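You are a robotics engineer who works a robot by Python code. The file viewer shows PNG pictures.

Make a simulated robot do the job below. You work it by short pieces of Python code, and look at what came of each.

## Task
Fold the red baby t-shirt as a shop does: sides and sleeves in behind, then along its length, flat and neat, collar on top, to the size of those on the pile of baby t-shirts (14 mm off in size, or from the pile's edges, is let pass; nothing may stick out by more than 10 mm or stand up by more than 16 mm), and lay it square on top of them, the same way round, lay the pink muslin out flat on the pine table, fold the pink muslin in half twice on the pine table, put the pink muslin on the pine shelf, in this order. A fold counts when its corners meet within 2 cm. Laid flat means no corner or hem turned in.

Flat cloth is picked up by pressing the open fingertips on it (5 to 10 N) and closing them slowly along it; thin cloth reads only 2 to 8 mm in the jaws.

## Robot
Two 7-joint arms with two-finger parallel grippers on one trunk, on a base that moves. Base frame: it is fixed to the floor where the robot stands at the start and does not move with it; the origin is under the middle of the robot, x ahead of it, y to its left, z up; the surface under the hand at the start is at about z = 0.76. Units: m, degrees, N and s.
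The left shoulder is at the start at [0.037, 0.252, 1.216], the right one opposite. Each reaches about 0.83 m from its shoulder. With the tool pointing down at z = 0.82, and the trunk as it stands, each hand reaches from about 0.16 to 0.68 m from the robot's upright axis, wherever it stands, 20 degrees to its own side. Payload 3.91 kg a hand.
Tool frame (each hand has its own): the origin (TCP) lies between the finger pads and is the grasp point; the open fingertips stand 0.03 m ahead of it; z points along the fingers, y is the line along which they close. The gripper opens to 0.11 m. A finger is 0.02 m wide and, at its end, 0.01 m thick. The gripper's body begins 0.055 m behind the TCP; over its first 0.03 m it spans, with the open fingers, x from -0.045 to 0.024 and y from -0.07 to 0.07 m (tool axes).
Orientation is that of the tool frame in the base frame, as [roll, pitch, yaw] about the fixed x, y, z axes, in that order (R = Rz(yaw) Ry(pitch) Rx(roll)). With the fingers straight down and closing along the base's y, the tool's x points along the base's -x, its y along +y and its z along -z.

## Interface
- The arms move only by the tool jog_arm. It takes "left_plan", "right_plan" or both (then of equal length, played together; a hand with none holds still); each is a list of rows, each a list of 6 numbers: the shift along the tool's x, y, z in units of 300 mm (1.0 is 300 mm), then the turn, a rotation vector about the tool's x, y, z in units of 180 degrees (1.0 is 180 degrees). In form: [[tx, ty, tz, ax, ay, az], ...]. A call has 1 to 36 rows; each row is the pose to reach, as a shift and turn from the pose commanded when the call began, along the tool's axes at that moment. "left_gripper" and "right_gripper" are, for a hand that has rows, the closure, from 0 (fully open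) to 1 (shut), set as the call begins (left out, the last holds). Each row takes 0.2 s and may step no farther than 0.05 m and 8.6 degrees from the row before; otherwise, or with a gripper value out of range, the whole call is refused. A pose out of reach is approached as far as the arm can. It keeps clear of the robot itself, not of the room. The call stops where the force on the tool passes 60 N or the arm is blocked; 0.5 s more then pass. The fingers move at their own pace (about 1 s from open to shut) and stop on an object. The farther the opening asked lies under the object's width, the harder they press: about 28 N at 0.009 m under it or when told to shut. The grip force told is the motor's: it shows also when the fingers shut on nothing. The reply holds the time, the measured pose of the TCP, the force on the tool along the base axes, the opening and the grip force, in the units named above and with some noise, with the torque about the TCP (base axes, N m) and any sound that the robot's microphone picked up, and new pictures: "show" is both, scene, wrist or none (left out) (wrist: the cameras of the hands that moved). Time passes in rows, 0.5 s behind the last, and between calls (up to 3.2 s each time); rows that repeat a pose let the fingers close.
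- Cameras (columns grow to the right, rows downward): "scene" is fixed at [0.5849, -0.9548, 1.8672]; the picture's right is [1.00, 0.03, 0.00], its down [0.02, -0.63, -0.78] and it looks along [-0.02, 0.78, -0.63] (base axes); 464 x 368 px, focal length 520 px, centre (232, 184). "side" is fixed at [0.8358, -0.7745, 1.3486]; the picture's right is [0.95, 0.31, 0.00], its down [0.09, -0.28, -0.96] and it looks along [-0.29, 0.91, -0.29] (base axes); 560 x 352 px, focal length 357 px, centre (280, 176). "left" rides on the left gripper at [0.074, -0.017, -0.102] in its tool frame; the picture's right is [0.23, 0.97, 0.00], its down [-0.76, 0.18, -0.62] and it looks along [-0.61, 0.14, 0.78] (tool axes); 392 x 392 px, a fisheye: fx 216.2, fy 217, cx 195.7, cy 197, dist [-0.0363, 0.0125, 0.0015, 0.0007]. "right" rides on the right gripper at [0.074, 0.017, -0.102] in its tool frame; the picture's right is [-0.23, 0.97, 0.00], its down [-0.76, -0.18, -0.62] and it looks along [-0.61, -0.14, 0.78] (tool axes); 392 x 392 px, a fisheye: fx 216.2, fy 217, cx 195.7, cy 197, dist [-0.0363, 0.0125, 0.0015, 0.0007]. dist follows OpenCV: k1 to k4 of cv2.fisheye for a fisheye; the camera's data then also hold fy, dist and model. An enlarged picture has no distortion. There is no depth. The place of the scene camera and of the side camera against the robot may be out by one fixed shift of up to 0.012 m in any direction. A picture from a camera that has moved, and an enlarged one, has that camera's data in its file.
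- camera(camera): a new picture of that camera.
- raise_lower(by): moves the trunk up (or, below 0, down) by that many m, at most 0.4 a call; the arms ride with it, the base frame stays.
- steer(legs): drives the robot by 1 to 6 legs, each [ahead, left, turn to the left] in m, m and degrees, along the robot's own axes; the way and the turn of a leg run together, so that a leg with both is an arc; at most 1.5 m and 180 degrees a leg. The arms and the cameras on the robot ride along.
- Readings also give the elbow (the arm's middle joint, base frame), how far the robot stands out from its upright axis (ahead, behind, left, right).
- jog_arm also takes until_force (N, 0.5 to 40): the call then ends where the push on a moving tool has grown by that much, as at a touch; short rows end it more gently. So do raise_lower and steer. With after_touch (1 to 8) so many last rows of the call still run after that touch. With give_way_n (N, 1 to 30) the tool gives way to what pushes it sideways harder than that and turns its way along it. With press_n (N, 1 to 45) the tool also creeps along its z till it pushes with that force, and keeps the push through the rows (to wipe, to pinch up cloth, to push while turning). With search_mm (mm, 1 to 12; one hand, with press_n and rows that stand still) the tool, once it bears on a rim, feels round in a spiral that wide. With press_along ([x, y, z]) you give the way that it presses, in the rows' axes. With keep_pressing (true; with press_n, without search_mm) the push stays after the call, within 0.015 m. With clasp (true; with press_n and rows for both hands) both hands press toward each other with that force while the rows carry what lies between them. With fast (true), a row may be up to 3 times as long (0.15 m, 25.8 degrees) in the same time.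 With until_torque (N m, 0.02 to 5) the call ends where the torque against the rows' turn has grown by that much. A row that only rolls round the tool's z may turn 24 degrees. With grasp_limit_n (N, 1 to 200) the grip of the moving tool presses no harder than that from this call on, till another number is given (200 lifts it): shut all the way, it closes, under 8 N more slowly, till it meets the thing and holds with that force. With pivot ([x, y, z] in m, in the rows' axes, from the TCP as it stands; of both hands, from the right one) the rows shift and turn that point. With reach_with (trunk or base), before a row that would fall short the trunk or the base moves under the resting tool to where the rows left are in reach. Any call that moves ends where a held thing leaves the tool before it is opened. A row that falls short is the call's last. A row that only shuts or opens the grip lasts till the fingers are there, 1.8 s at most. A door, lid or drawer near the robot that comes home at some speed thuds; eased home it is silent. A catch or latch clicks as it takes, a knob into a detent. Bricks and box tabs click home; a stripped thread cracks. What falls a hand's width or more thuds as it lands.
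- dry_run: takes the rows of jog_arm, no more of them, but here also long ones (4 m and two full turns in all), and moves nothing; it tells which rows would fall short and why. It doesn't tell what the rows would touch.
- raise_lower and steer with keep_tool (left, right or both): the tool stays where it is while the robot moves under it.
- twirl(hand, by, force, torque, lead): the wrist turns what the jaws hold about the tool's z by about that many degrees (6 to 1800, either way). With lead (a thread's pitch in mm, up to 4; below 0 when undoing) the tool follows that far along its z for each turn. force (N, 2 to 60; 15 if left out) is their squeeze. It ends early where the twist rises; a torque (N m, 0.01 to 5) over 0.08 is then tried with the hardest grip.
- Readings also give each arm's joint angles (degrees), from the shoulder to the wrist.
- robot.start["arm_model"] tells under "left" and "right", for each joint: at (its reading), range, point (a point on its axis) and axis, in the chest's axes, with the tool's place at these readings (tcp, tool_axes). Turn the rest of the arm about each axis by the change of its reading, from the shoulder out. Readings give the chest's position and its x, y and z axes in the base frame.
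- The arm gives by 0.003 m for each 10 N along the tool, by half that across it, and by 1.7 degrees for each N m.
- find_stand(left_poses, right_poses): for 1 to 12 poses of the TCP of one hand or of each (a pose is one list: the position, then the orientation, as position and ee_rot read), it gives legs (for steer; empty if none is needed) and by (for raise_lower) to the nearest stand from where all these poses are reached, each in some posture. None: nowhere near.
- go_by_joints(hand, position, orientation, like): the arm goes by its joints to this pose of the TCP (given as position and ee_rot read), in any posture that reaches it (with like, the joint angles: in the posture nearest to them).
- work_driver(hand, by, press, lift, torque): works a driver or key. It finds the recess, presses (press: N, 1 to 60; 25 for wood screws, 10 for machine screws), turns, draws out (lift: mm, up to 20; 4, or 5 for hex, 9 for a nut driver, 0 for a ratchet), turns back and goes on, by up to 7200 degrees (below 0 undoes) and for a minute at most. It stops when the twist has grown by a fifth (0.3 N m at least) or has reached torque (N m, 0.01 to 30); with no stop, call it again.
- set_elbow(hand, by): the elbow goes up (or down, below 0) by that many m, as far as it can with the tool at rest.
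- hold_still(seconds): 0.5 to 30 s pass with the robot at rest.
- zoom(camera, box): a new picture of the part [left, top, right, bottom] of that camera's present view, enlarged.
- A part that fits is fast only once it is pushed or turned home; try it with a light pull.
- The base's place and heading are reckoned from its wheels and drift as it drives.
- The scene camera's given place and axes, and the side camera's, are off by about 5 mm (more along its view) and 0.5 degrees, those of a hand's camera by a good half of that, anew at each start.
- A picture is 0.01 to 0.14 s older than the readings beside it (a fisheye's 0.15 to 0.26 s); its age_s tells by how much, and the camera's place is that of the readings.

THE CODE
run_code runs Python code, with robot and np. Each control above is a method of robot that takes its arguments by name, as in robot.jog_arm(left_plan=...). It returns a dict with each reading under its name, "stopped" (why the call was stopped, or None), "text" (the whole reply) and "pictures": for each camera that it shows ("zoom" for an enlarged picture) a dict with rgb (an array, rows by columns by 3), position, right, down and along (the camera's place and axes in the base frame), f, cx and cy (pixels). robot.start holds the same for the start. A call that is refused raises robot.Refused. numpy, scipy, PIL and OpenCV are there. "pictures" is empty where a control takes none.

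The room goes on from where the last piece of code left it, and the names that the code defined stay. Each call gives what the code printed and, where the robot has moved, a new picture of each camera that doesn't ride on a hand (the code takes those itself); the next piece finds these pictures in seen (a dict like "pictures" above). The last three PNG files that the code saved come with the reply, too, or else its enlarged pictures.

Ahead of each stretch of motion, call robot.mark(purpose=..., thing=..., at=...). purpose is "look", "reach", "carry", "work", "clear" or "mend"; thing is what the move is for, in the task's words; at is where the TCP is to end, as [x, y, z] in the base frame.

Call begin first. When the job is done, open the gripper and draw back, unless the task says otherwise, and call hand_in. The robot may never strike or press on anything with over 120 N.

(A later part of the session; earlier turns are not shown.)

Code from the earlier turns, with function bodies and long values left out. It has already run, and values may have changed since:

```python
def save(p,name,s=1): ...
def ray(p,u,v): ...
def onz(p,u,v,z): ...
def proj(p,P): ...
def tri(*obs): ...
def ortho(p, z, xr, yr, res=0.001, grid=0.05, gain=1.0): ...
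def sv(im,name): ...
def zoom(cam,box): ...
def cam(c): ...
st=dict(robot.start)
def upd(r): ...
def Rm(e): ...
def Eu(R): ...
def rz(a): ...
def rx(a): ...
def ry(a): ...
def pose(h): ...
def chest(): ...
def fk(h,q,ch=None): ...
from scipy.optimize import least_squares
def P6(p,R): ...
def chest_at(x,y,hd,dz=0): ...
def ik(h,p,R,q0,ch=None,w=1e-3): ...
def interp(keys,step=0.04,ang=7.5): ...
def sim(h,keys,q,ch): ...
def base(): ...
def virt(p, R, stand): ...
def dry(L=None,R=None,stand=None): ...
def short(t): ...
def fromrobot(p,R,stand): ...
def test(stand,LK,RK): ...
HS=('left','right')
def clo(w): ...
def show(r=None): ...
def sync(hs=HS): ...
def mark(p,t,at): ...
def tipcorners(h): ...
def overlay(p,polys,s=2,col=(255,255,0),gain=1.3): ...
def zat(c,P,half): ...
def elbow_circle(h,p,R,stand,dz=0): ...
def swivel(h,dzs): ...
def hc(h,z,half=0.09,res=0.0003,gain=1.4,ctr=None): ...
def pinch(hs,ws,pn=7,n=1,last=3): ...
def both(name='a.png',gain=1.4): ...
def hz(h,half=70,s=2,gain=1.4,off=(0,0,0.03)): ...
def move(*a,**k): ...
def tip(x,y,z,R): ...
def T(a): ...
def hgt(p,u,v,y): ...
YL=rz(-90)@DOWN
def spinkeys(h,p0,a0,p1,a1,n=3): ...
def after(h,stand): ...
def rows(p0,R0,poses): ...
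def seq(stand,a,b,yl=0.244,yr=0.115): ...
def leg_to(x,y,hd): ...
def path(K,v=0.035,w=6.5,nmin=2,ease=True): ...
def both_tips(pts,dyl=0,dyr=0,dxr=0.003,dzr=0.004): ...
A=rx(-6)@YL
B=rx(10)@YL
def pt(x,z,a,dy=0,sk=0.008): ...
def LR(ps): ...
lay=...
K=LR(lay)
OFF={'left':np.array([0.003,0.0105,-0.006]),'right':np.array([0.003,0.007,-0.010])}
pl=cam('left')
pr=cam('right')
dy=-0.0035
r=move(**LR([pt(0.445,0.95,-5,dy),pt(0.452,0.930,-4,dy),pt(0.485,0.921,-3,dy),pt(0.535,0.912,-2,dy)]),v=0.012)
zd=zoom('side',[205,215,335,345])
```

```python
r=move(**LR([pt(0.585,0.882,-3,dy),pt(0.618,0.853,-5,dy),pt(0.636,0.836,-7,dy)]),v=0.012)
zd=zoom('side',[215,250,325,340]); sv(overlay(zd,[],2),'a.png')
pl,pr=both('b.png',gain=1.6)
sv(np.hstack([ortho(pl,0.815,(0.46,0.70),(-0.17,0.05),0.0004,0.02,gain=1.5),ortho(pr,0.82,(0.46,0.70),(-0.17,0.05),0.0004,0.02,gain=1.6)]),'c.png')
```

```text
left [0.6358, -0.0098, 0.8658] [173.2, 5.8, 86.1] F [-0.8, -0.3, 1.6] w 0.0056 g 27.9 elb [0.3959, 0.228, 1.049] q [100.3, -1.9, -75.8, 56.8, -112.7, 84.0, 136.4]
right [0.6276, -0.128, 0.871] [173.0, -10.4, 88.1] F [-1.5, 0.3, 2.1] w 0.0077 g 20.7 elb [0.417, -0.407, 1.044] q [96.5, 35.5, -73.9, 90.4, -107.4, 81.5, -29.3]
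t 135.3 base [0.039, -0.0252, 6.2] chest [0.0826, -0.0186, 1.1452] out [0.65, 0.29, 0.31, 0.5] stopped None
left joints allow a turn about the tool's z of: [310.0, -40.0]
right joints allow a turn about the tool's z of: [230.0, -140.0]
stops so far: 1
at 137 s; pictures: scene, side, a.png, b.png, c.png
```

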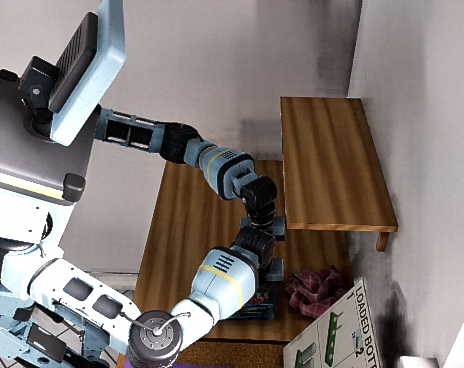

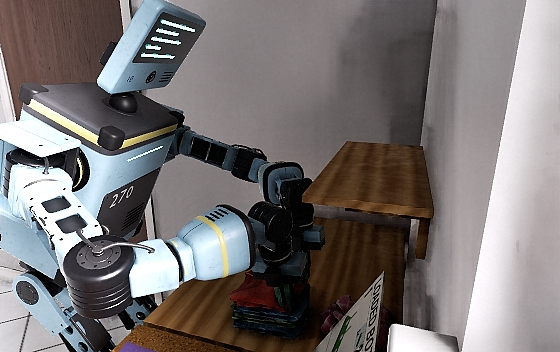

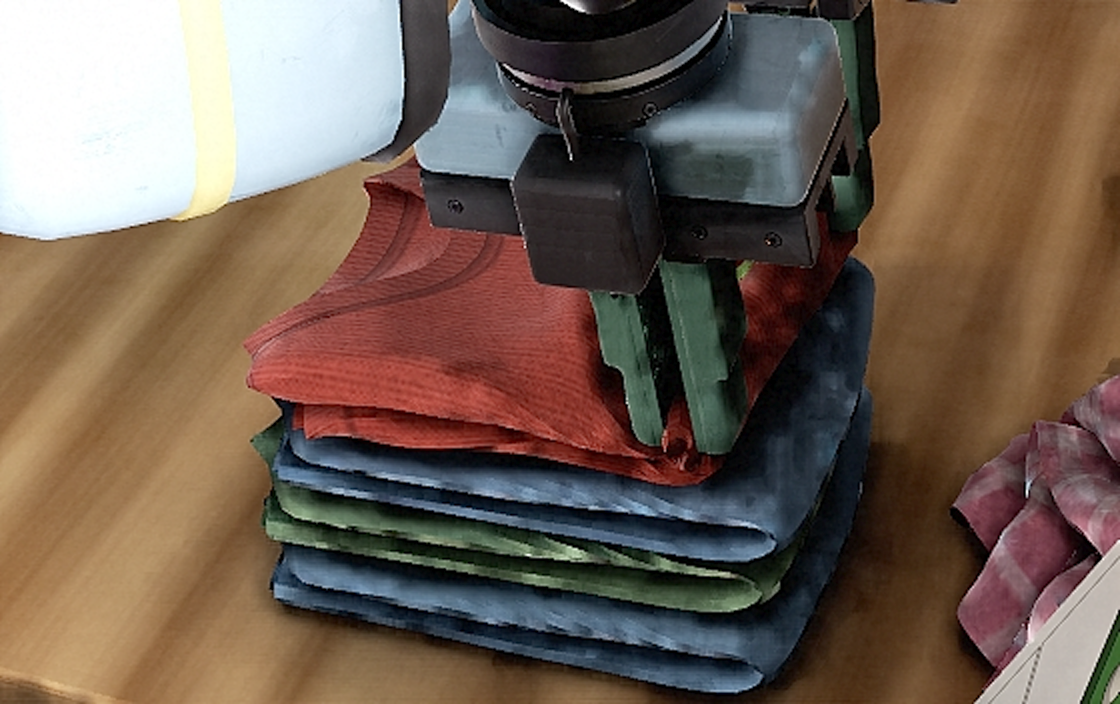

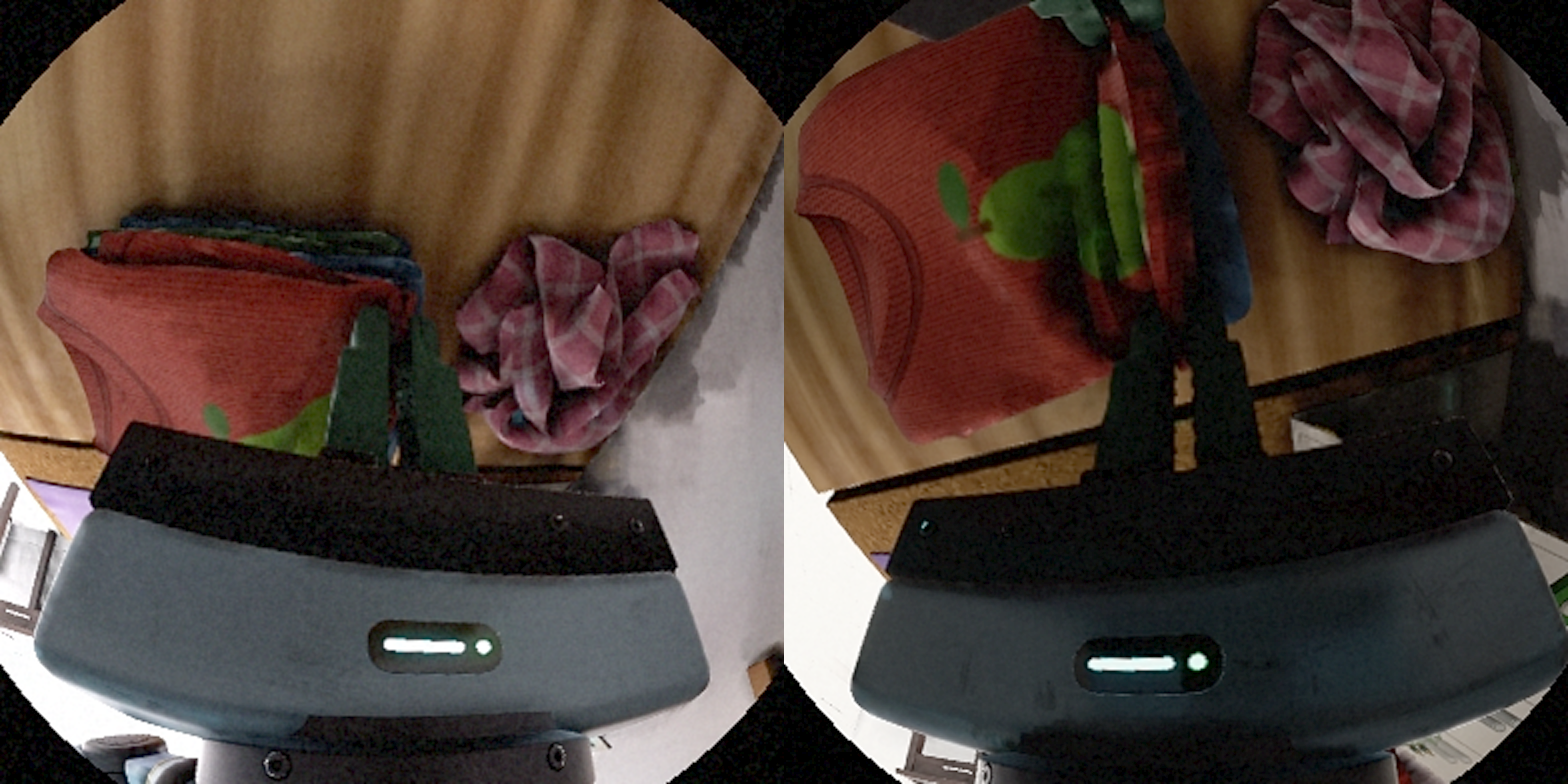

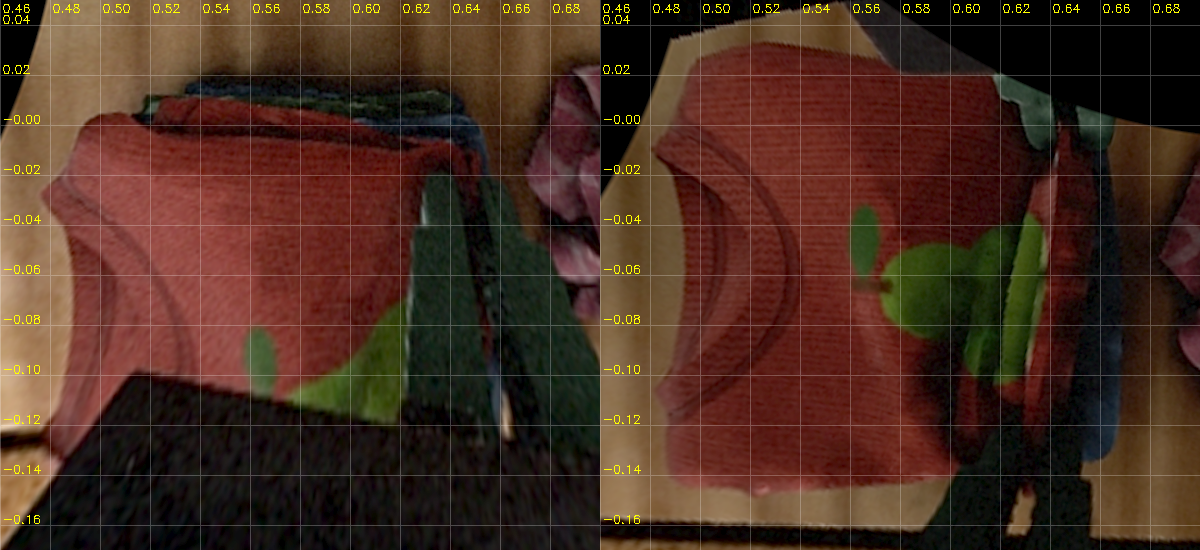

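```python
def shifted(p,o):
    q=dict(p); q['position']=np.array(p['position'])+o; return q
for nm,(u,v),(x,y),(xl,yl_) in [('R',(245,345),(0.482,-0.112),(0.4765,-0.135)),('L',(364,182),(0.481,-0.010),(0.4765,-0.028))]:
    ur=proj(pr,[x,y,0.82]); ul=proj(pl,[xl,yl_,0.815])
    print(nm,tri((zd,u/2,v/2),(shifted(pr,np.array([0.005,0.010,-0.010])),*ur)),tri((zd,u/2,v/2),(shifted(pl,np.array([0.005,0.014,-0.006])),*ul)))
for h in HS: p,R=pose(h); print(h,(p+0.03*R[:,2]).round(4))
sv(overlay(zoom('side',[262,285,312,325]),[t+OFF['right'] for t in tipcorners('right')],2,gain=1.5),'a.png')
sv(np.hstack([hz('left',60,gain=1.9),hz('right',75,gain=1.9)]),'b.png')
sv(overlay(zoom('scene',[195,255,285,330]),[],2,gain=1.6),'c.png')
```

```text
R (array([ 0.48901373, -0.10104376,  0.8144339 ]), [0.0015443618173278718, 0.0015443618173279043]) (array([ 0.49087475, -0.10609605,  0.8193408 ]), [0.00039383980111245474, 0.00039383980111224907])
L (array([4.85264812e-01, 1.46809636e-04, 8.11015096e-01]), [0.0012444976970626732, 0.0012444976970627283]) (array([ 0.48869928, -0.00815687,  0.81737439]), [0.0005925421130141245, 0.0005925421130141883])
left [ 0.6391 -0.013   0.8362]
right [ 0.6314 -0.1227  0.8417]
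at 137 s; pictures: a.png, b.png, c.png
```

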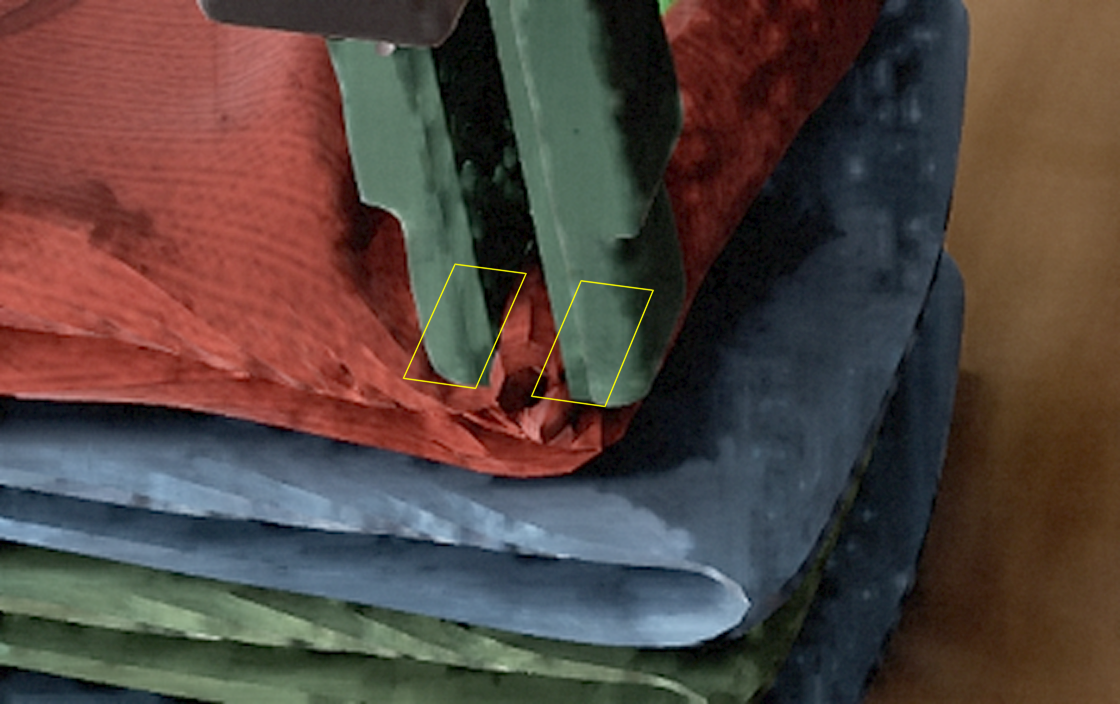

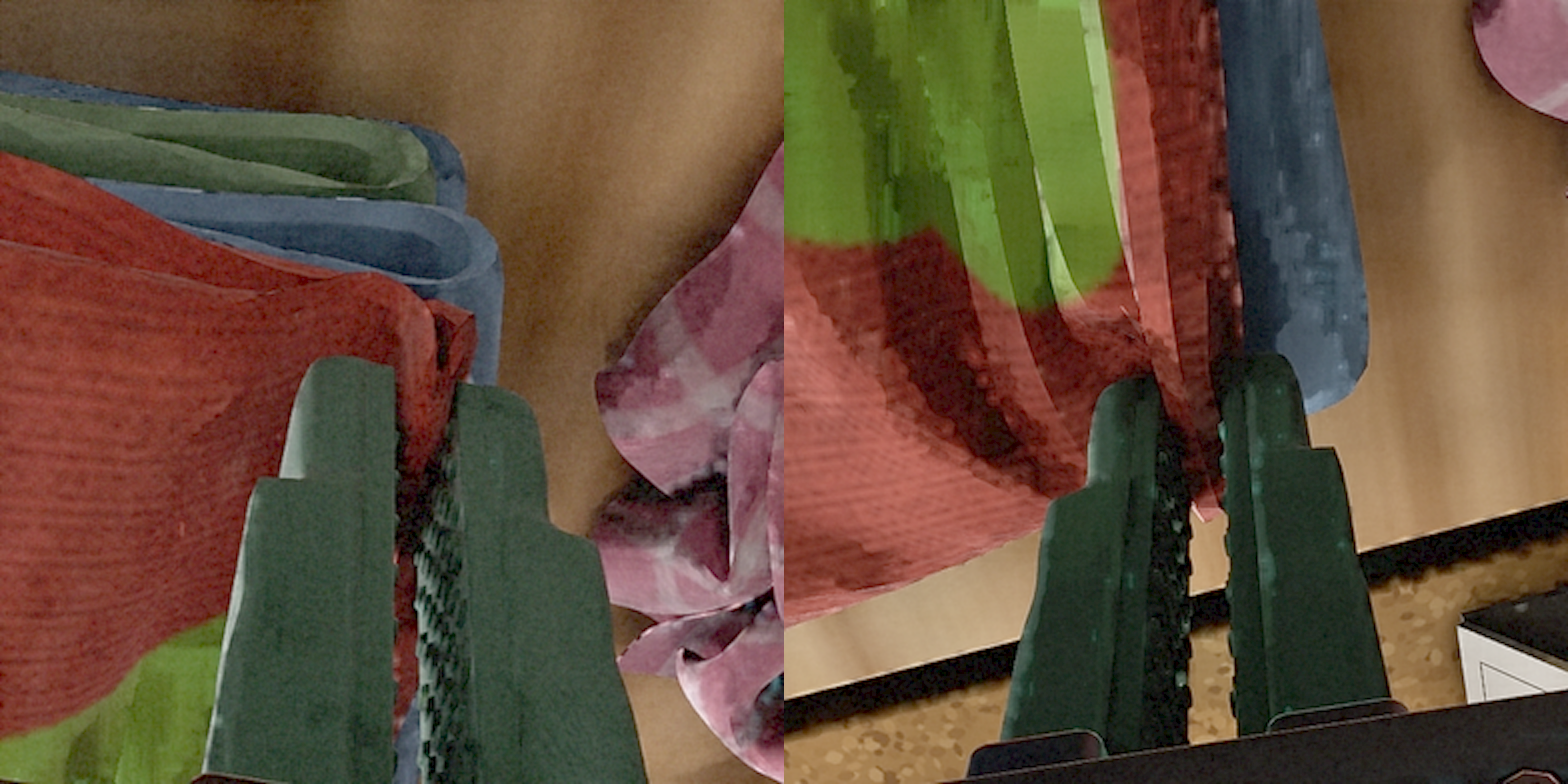

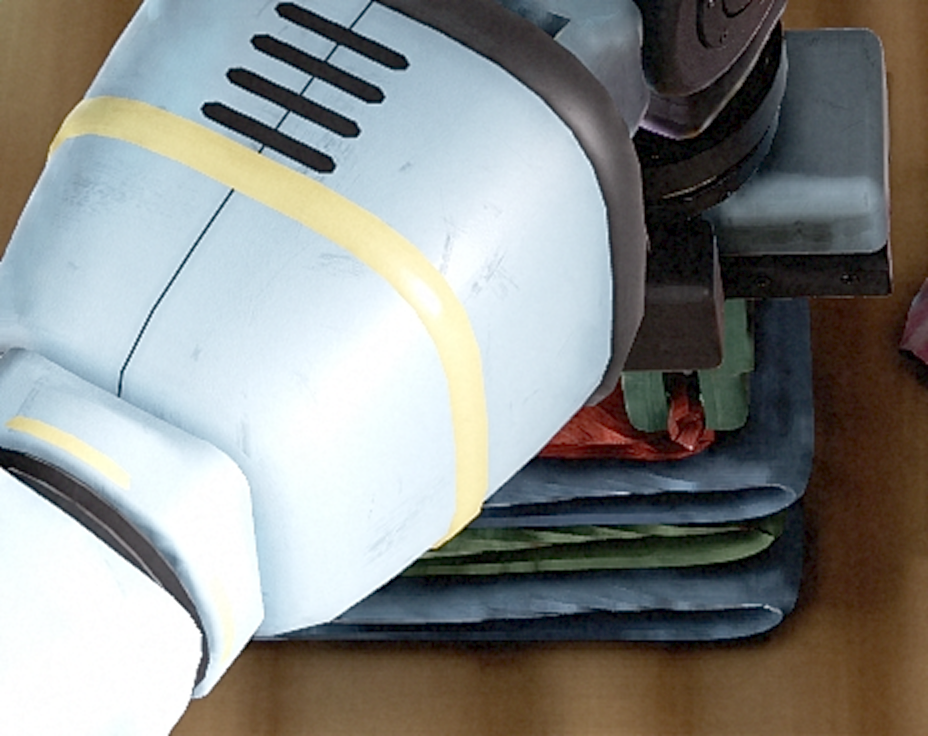

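```python
r=move(**LR([pt(0.640,0.839,-7,dy-0.001,sk=0.005)]),v=0.004,quiet=True)
mark('clear','red baby t-shirt',(0.65,-0.06,0.89))
r=move(**LR([pt(0.650,0.843,-7,dy-0.001,sk=0.005)]),v=0.004,gl=0.034,gr=0.034,check=False)
sv(overlay(zoom('side',[215,250,325,340]),[],2,gain=1.5),'a.png')
sv(np.hstack([hz('left',75,gain=1.9),hz('right',100,gain=1.9)]),'b.png')
sv(overlay(zoom('scene',[215,265,295,330]),[],2,gain=1.6),'c.png')
```

```text
left [0.649, -0.0099, 0.8728] [173.0, 5.2, 86.6] F [0.1, 0.3, 0.0] w 0.0336 g 0.0 elb [0.3979, 0.2159, 1.058] q [101.8, -4.1, -75.5, 51.8, -112.4, 83.9, 134.3]
right [0.6439, -0.1292, 0.8766] [173.1, -10.4, 88.1] F [-0.7, 0.2, 0.1] w 0.0336 g 0.1 elb [0.422, -0.3989, 1.0479] q [97.6, 34.1, -73.4, 86.3, -106.5, 81.8, -32.0]
t 139.1 base [0.039, -0.0252, 6.2] chest [0.0831, -0.0186, 1.1451] out [0.66, 0.29, 0.31, 0.49] stopped None
left joints allow a turn about the tool's z of: [300.0, -40.0]
right joints allow a turn about the tool's z of: [210.0, -140.0]
stops so far: 1
at 139 s; pictures: scene, side, a.png, b.png, c.png
```

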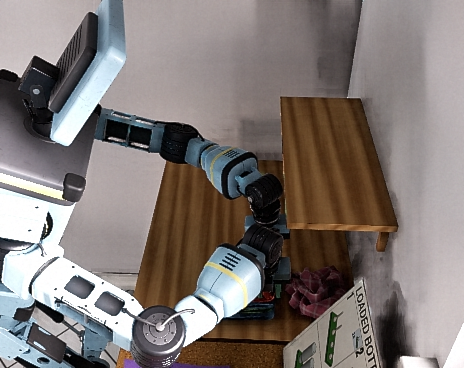

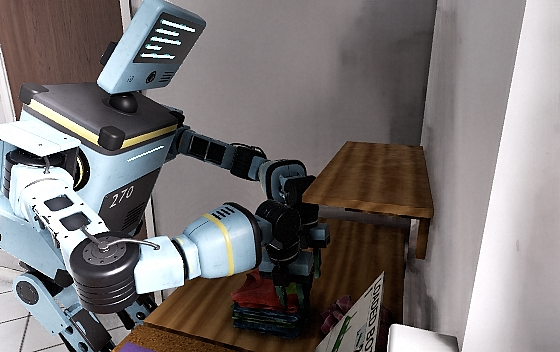

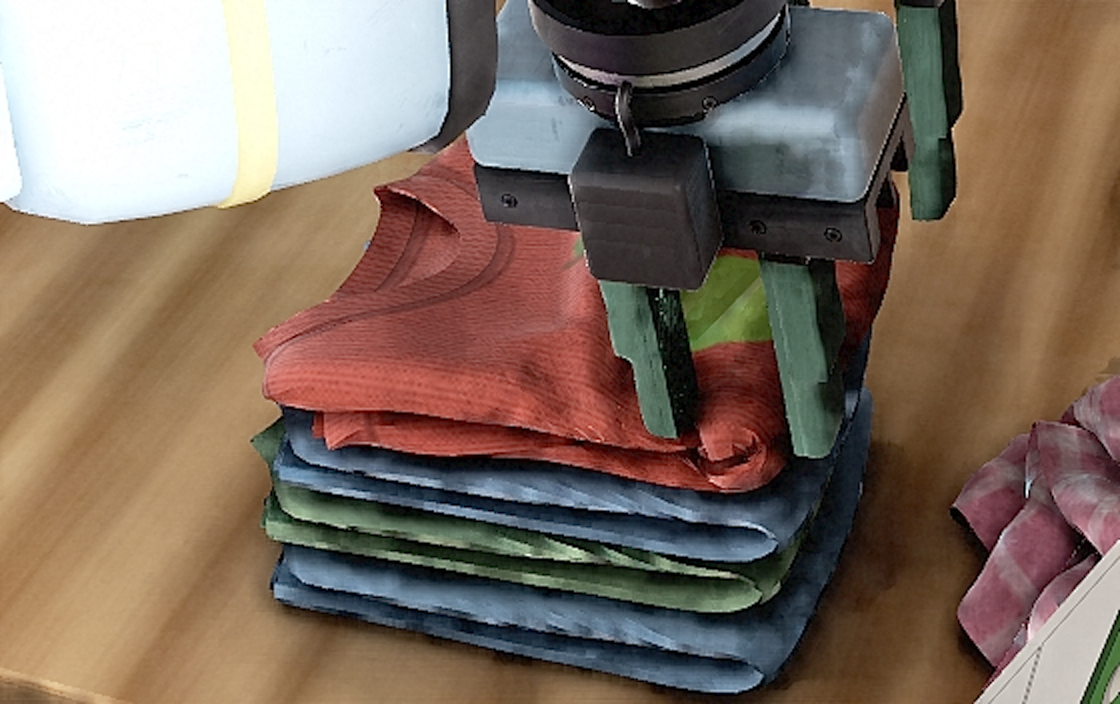

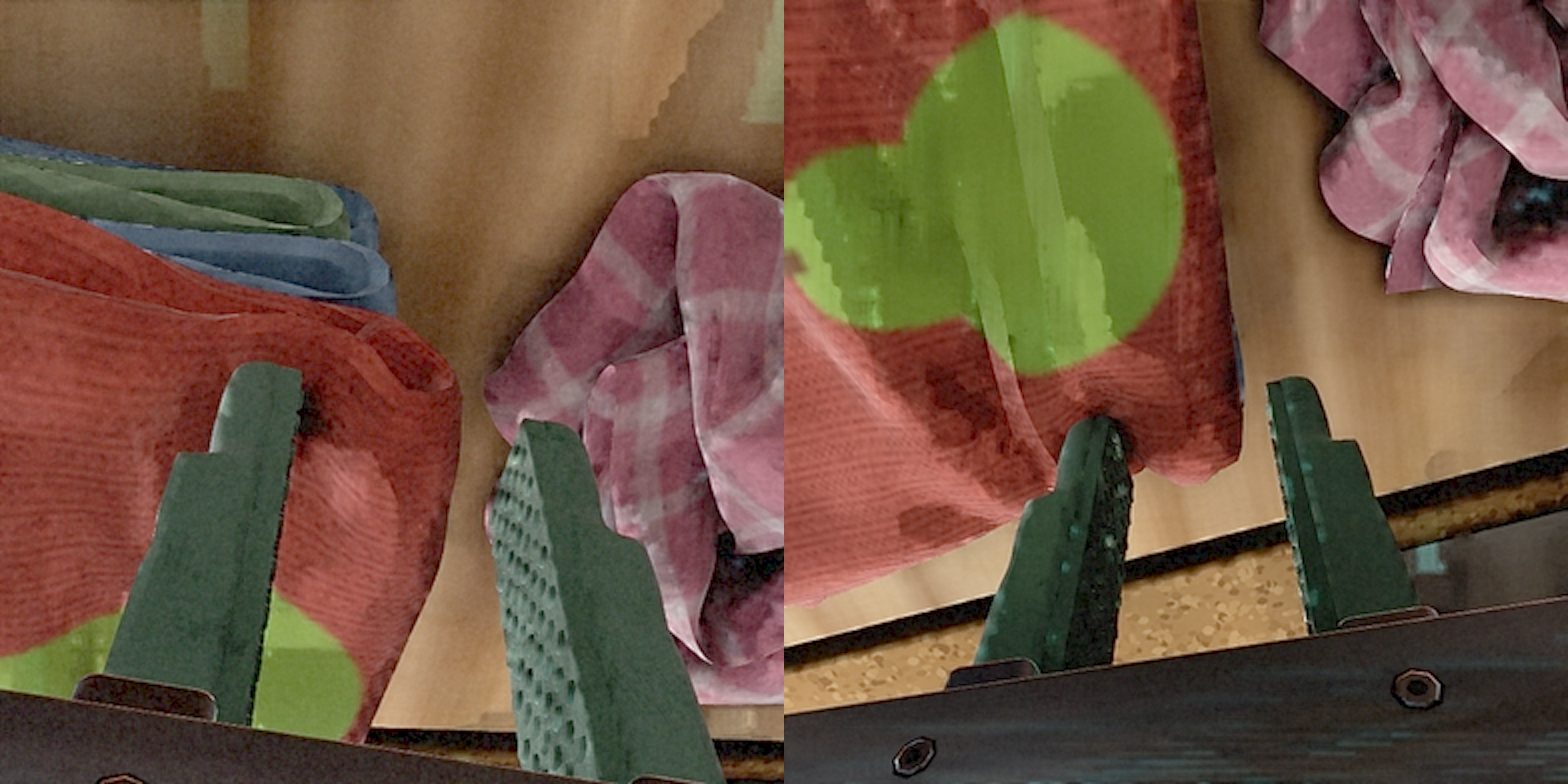

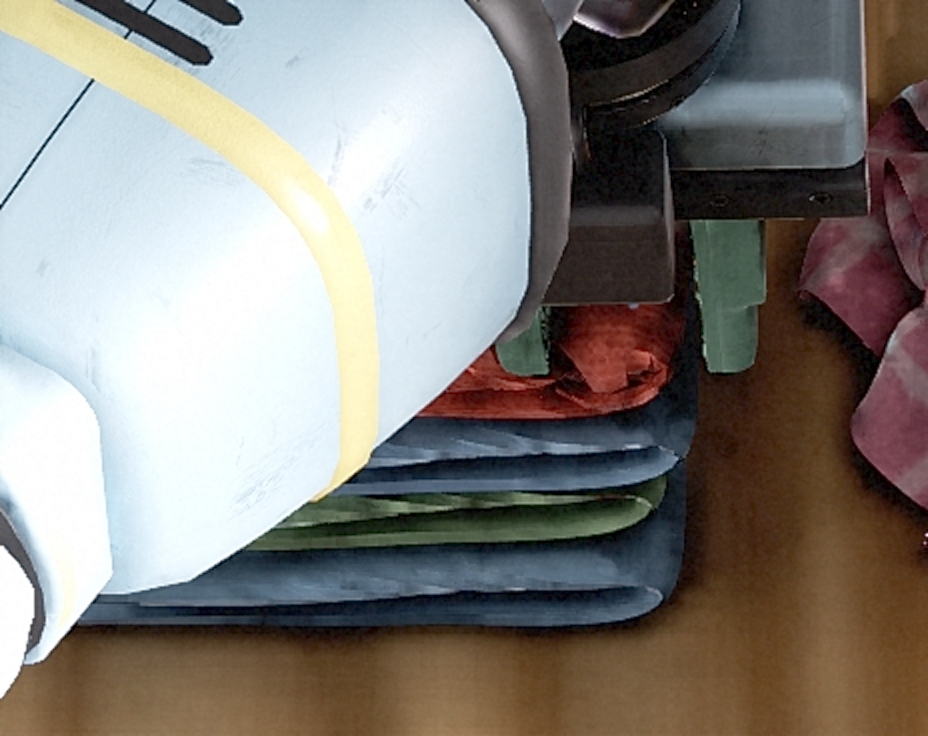

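```python
mark('work','red baby t-shirt',(0.648,-0.06,0.86))
r=move(**LR([pt(0.650,0.862,-5,dy-0.001,sk=0.005)]),v=0.012,quiet=True)
r=move(**LR([pt(0.647,0.860,-3,dy-0.001,sk=0.005),pt(0.649,0.829,-3,dy-0.001,sk=0.005)]),v=0.007,gl=0.008,gr=0.008,quiet=True)
print(st['left_contact_force'],st['right_contact_force'],st['left_position'],st['right_position'])
a=overlay(zoom('side',[215,250,325,340]),[],2,gain=1.5)
mark('clear','red baby t-shirt',(0.42,0.0,0.95))
r=move(L=[pt(0.645,0.862,-5,dy)[0],tip(0.58,0.04,0.90,ry(-4)@A),tip(0.47,0.16,0.92,YL)],R=[pt(0.645,0.862,-5,dy)[1],tip(0.56,-0.125,0.905,ry(-4)@B),tip(0.38,-0.13,0.93,YL)],v=0.03)
zp2=zoom('scene',[197,250,285,325]); zd=zoom('side',[222,258,322,340])
sv(a,'a.png'); sv(overlay(zp2,[],2,gain=1.4),'b.png'); sv(overlay(zd,[],2),'c.png')
```

```text
[0.0, 0.2, 0.9] [-0.2, 0.1, 3.1] [0.6503, -0.0103, 0.8588] [0.6443, -0.1297, 0.8643]
left [0.4693, 0.1587, 0.95] [179.8, -0.2, 90.0] F [-0.1, -0.1, 0.2] w 0.0073 g 0.0 elb [0.337, 0.4311, 1.081] q [104.2, 35.2, -74.4, 113.4, -96.6, 101.6, 159.9]
right [0.3803, -0.1302, 0.959] [-180.0, 0.1, 90.2] F [-0.5, 0.0, 0.1] w 0.007 g 0.1 elb [0.4158, -0.4321, 1.0979] q [107.2, 40.6, -77.3, 137.8, -90.2, 99.7, 12.3]
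t 145.5 base [0.039, -0.0252, 6.2] chest [0.083, -0.0188, 1.1456] out [0.51, 0.29, 0.49, 0.52] stopped None
left joints allow a turn about the tool's z of: [330.0, -10.0]
right joints allow a turn about the tool's z of: [160.0, -180.0]
stops so far: 1
at 145 s; pictures: scene, side, a.png, b.png, c.png
```

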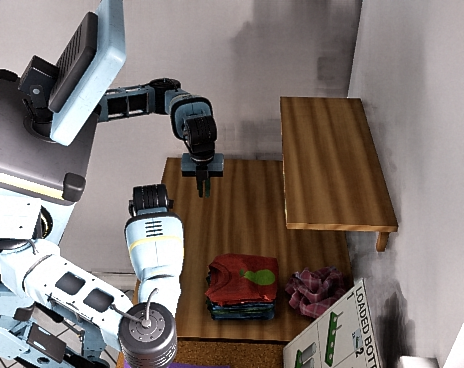

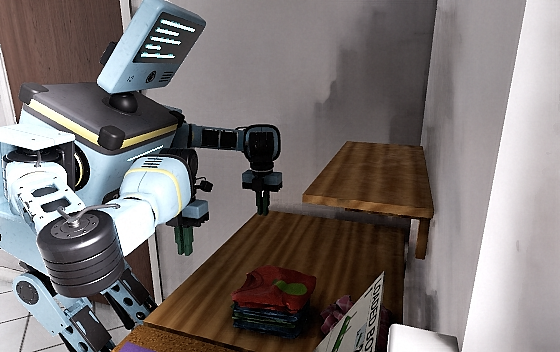

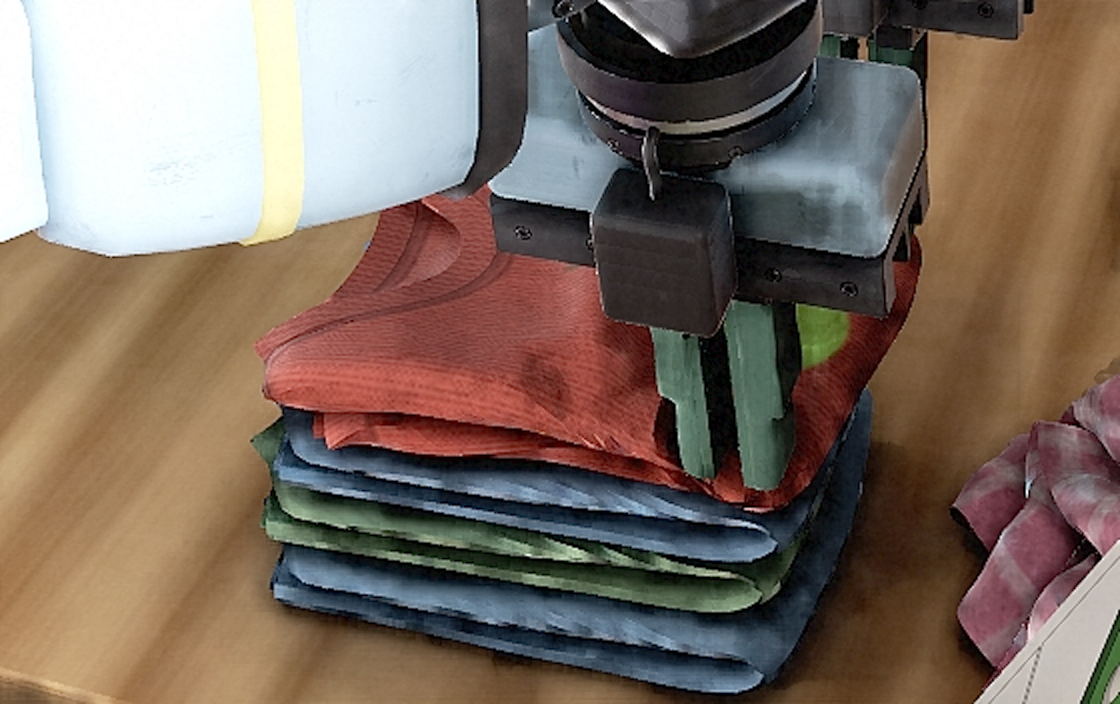

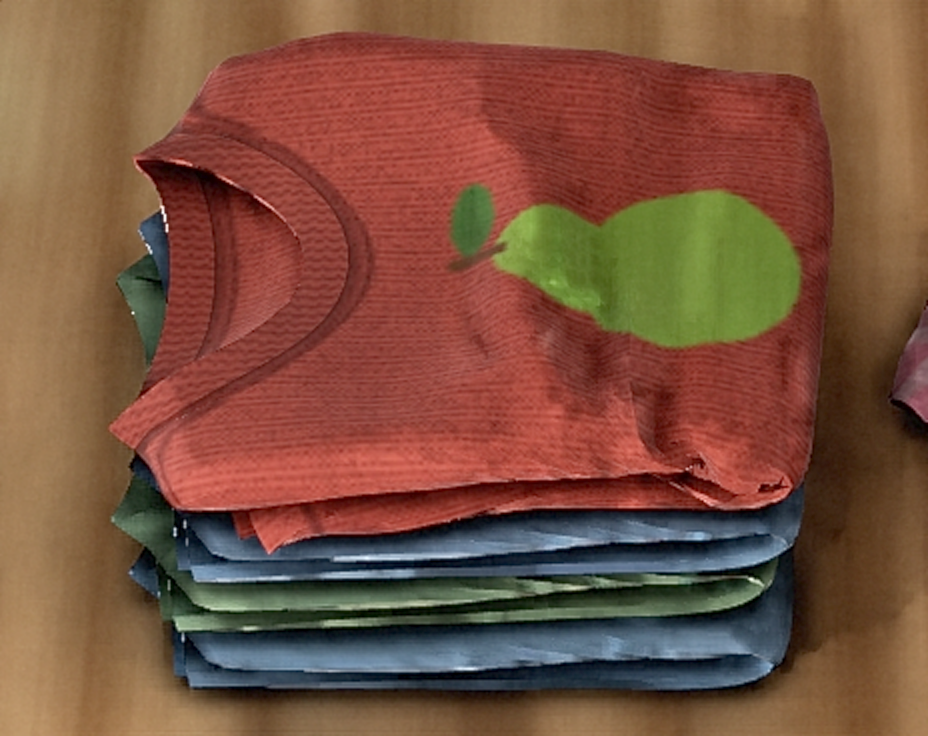

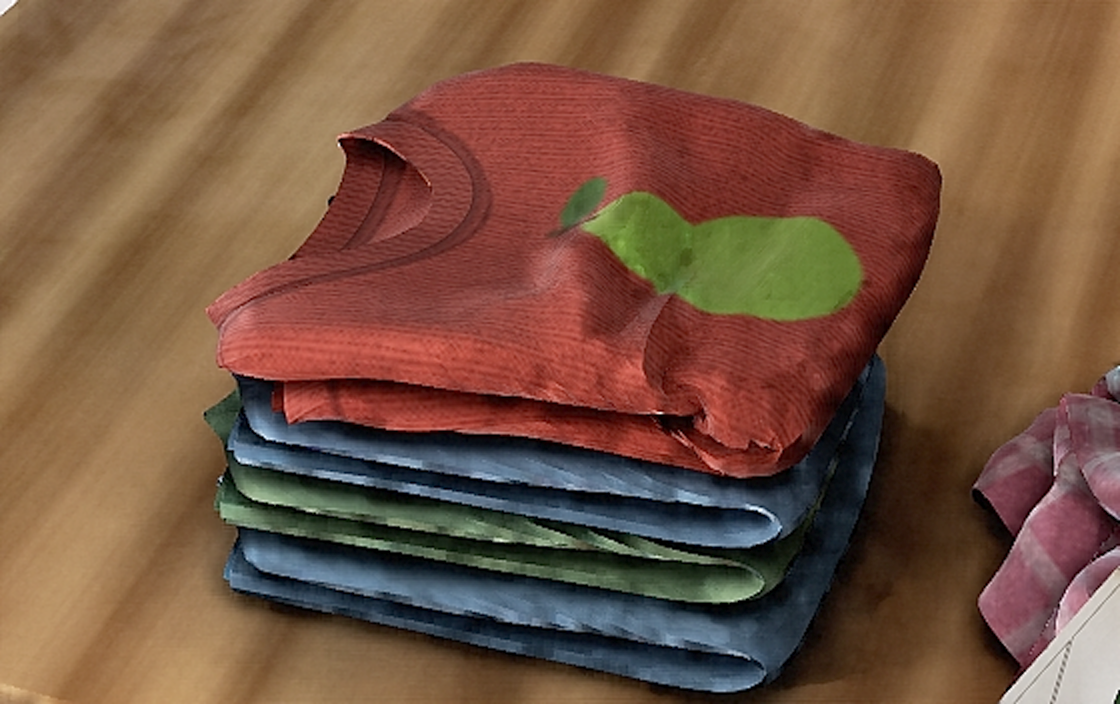

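```python
F={'colL':((135,159),(337,138)),'colR':((110,429),(206,310)),'shR':((178,508),(222,369)),'hemR':((270,552),(288,421)),'stem':((450,268),(550,235)),'leaf_top':((478,184),(600,178)),'leaf_bot':((468,256),(570,229)),
'neck':((298,240),(431,188)),'pearL':((718,191),(790,217)),'pearR':((680,346),(775,319)),'pearB':((801,270),(863,270)),'waistL':((598,222),(692,223)),'foldR':((790,485),(781,453)),'foldL':((815,85),(938,165)),'pile_foldR':((795,541),(781,527)),'pile_shR':((215,560),(262,440))}
for k,(a,b) in F.items():
    X,e=tri((zp2,a[0]/2,a[1]/2),(zd,b[0]/2,b[1]/2)); print(k,X.round(4),round(e[0],4))
pl=cam('left');pr=cam('right')
u,v=proj(pl,[0.575,-0.06,0.83]); zl_=zoom('left',[u-65,v-65,u+65,v+65])
u,v=proj(pr,[0.575,-0.06,0.83]); zr_=zoom('right',[max(0,u-80),max(0,v-80),min(392,u+80),min(392,v+80)])
sv(np.hstack([overlay(zl_,[],2,gain=1.6),overlay(zr_,[],2,gain=1.6)]),'a.png')
sv(np.hstack([ortho(zp2,0.825,(0.46,0.70),(-0.17,0.05),0.0004,0.02,gain=1.4),ortho(zd,0.825,(0.46,0.70),(-0.17,0.05),0.0004,0.02,gain=1.3)]),'b.png')
```

```text
colL [ 0.4902 -0.0066  0.8143] 0.0006
colR [ 0.4901 -0.1009  0.8154] 0.0007
shR [ 0.5096 -0.1308  0.8214] 0.0005
hemR [ 0.5336 -0.1408  0.8174] 0.0005
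stem [ 0.5777 -0.0552  0.8288] 0.0009
leaf_top [ 0.5846 -0.0298  0.8334] 0.0007
leaf_bot [ 0.5825 -0.0512  0.8292] 0.0009
neck [ 0.5376 -0.0481  0.8312] 0.0016
pearL [ 0.6469 -0.0391  0.8407] 0.0016
pearR [ 0.6429 -0.0648  0.8174] 0.0066
pearB [ 0.6708 -0.0622  0.8408] 0.0022
waistL [ 0.6167 -0.0416  0.8324] 0.0005
foldR [ 0.6654 -0.1218  0.825 ] 0.0003
foldL [0.6768 0.0119 0.8304] 0.001
pile_foldR [ 0.6671 -0.1247  0.8053] 0.0004
pile_shR [ 0.5189 -0.128   0.798 ] 0.0011
at 145 s; pictures: a.png, b.png
```

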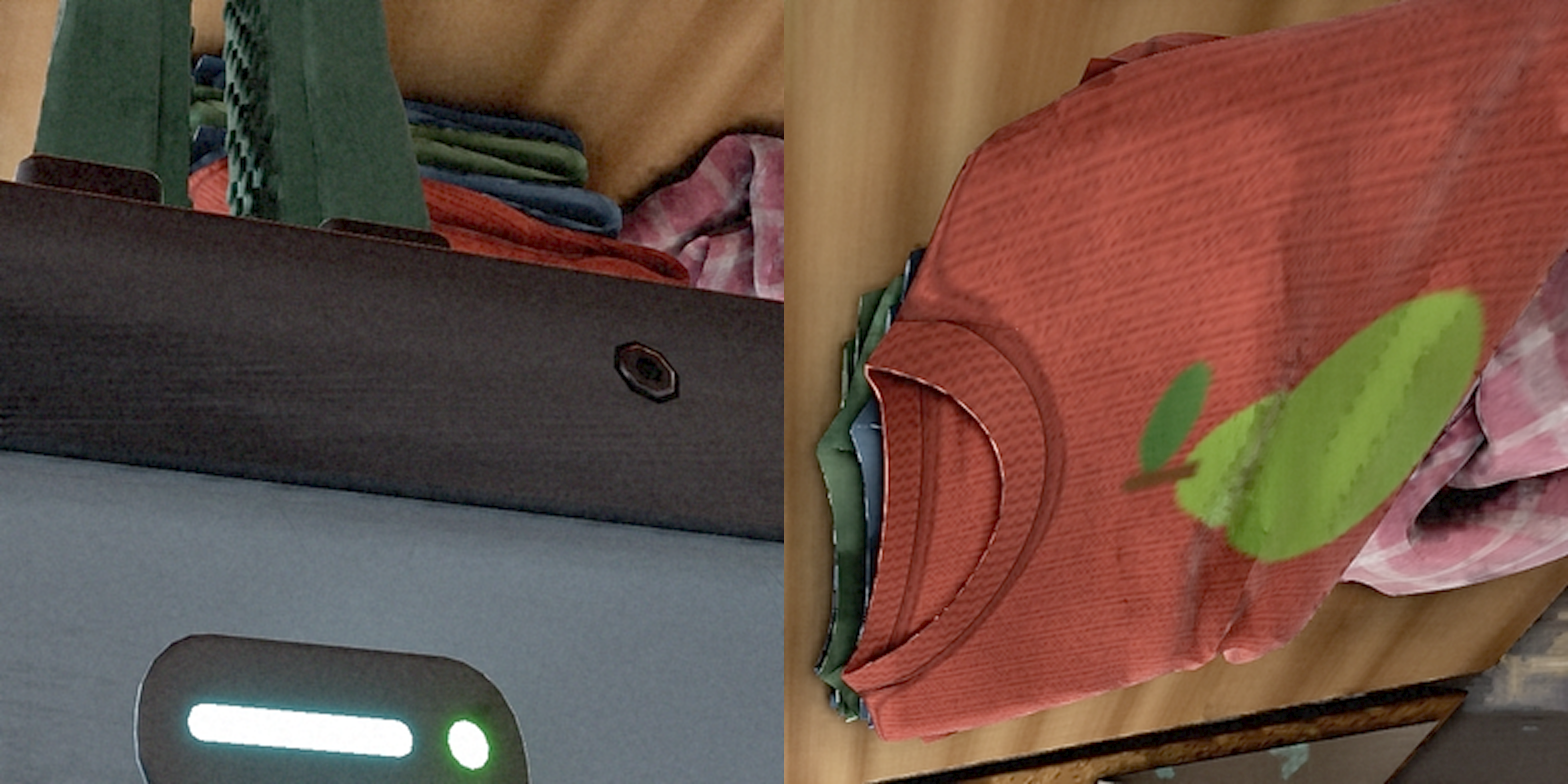

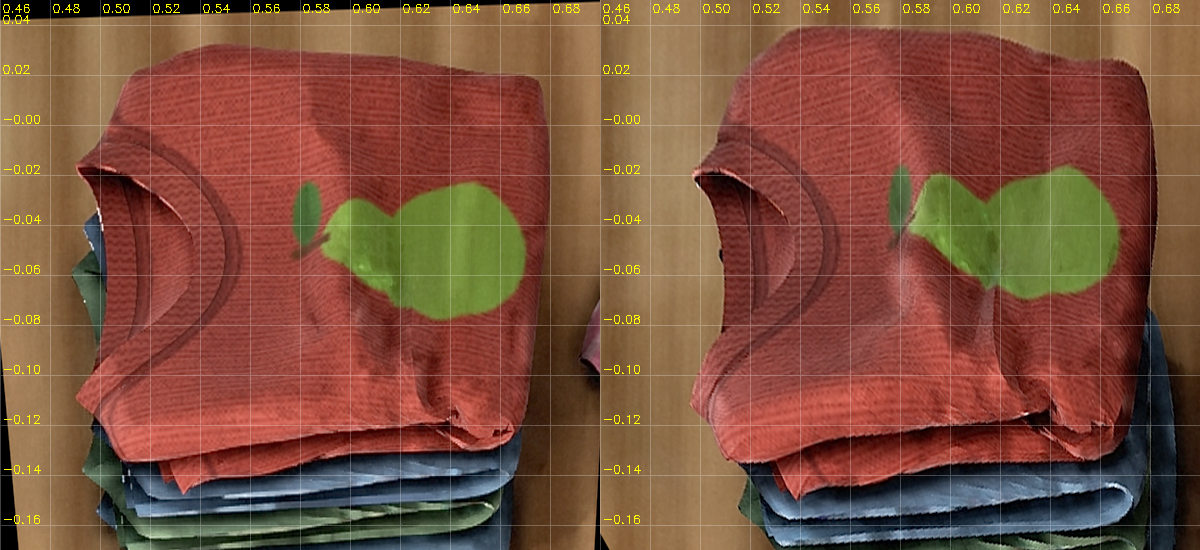

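```python
# register right camera to the fixed cameras on known points
def reg(p,pairs):
    def f(o): 
        q=shifted(p,o); return np.concatenate([proj(q,X)-np.array(uv) for X,uv in pairs])
    s=least_squares(f,np.zeros(3)); print('reg',s.x.round(4),np.abs(s.fun).max().round(1)); return shifted(p,s.x)
q=lambda u,v:((u-784)/2,v/2)
zr2=reg(zr_,[((0.4902,-0.0066,0.8143),q(866,369)),((0.4901,-0.1009,0.8154),q(843,678)),((0.5777,-0.0552,0.8288),q(1123,489)),((0.5846,-0.0298,0.8334),q(1202,363)),((0.5096,-0.1308,0.8214),q(880,738))])
print(zr2['position'])
for z in (0.805,0.812,0.82): print(z,[onz(zr2,*q(u,v),z).round(4)[:2] for u,v in ((1090,62),(1125,45),(1180,35),(995,133),(1100,75),(1300,24),(925,741))])
sv(np.hstack([ortho(zr2,0.825,(0.46,0.70),(-0.17,0.05),0.0004,0.02,gain=1.5),ortho(pl,0.81,(0.46,0.70),(-0.17,0.05),0.0004,0.02,gain=1.5)]),'b.png')
sv(overlay(zoom('side',[228,290,275,325]),[],2,gain=1.4),'a.png')
```

```text
reg [ 0.0017  0.0124 -0.0103] 3.2
[ 0.40042122 -0.04379847  1.05060296]
0.805 [array([0.5499, 0.0384]), array([0.5583, 0.0388]), array([0.5723, 0.037 ]), array([0.527 , 0.0331]), array([0.5534, 0.0357]), array([0.6032, 0.0313]), array([ 0.5378, -0.142 ])]
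0.812 [array([0.5456, 0.036 ]), array([0.5538, 0.0365]), array([0.5674, 0.0347]), array([0.5234, 0.0309]), array([0.549 , 0.0335]), array([0.5975, 0.0292]), array([ 0.5339, -0.1392])]
0.82 [array([0.5408, 0.0334]), array([0.5487, 0.0338]), array([0.5618, 0.032 ]), array([0.5193, 0.0284]), array([0.544 , 0.0309]), array([0.5909, 0.0267]), array([ 0.5294, -0.136 ])]
at 145 s; pictures: b.png, a.png
```

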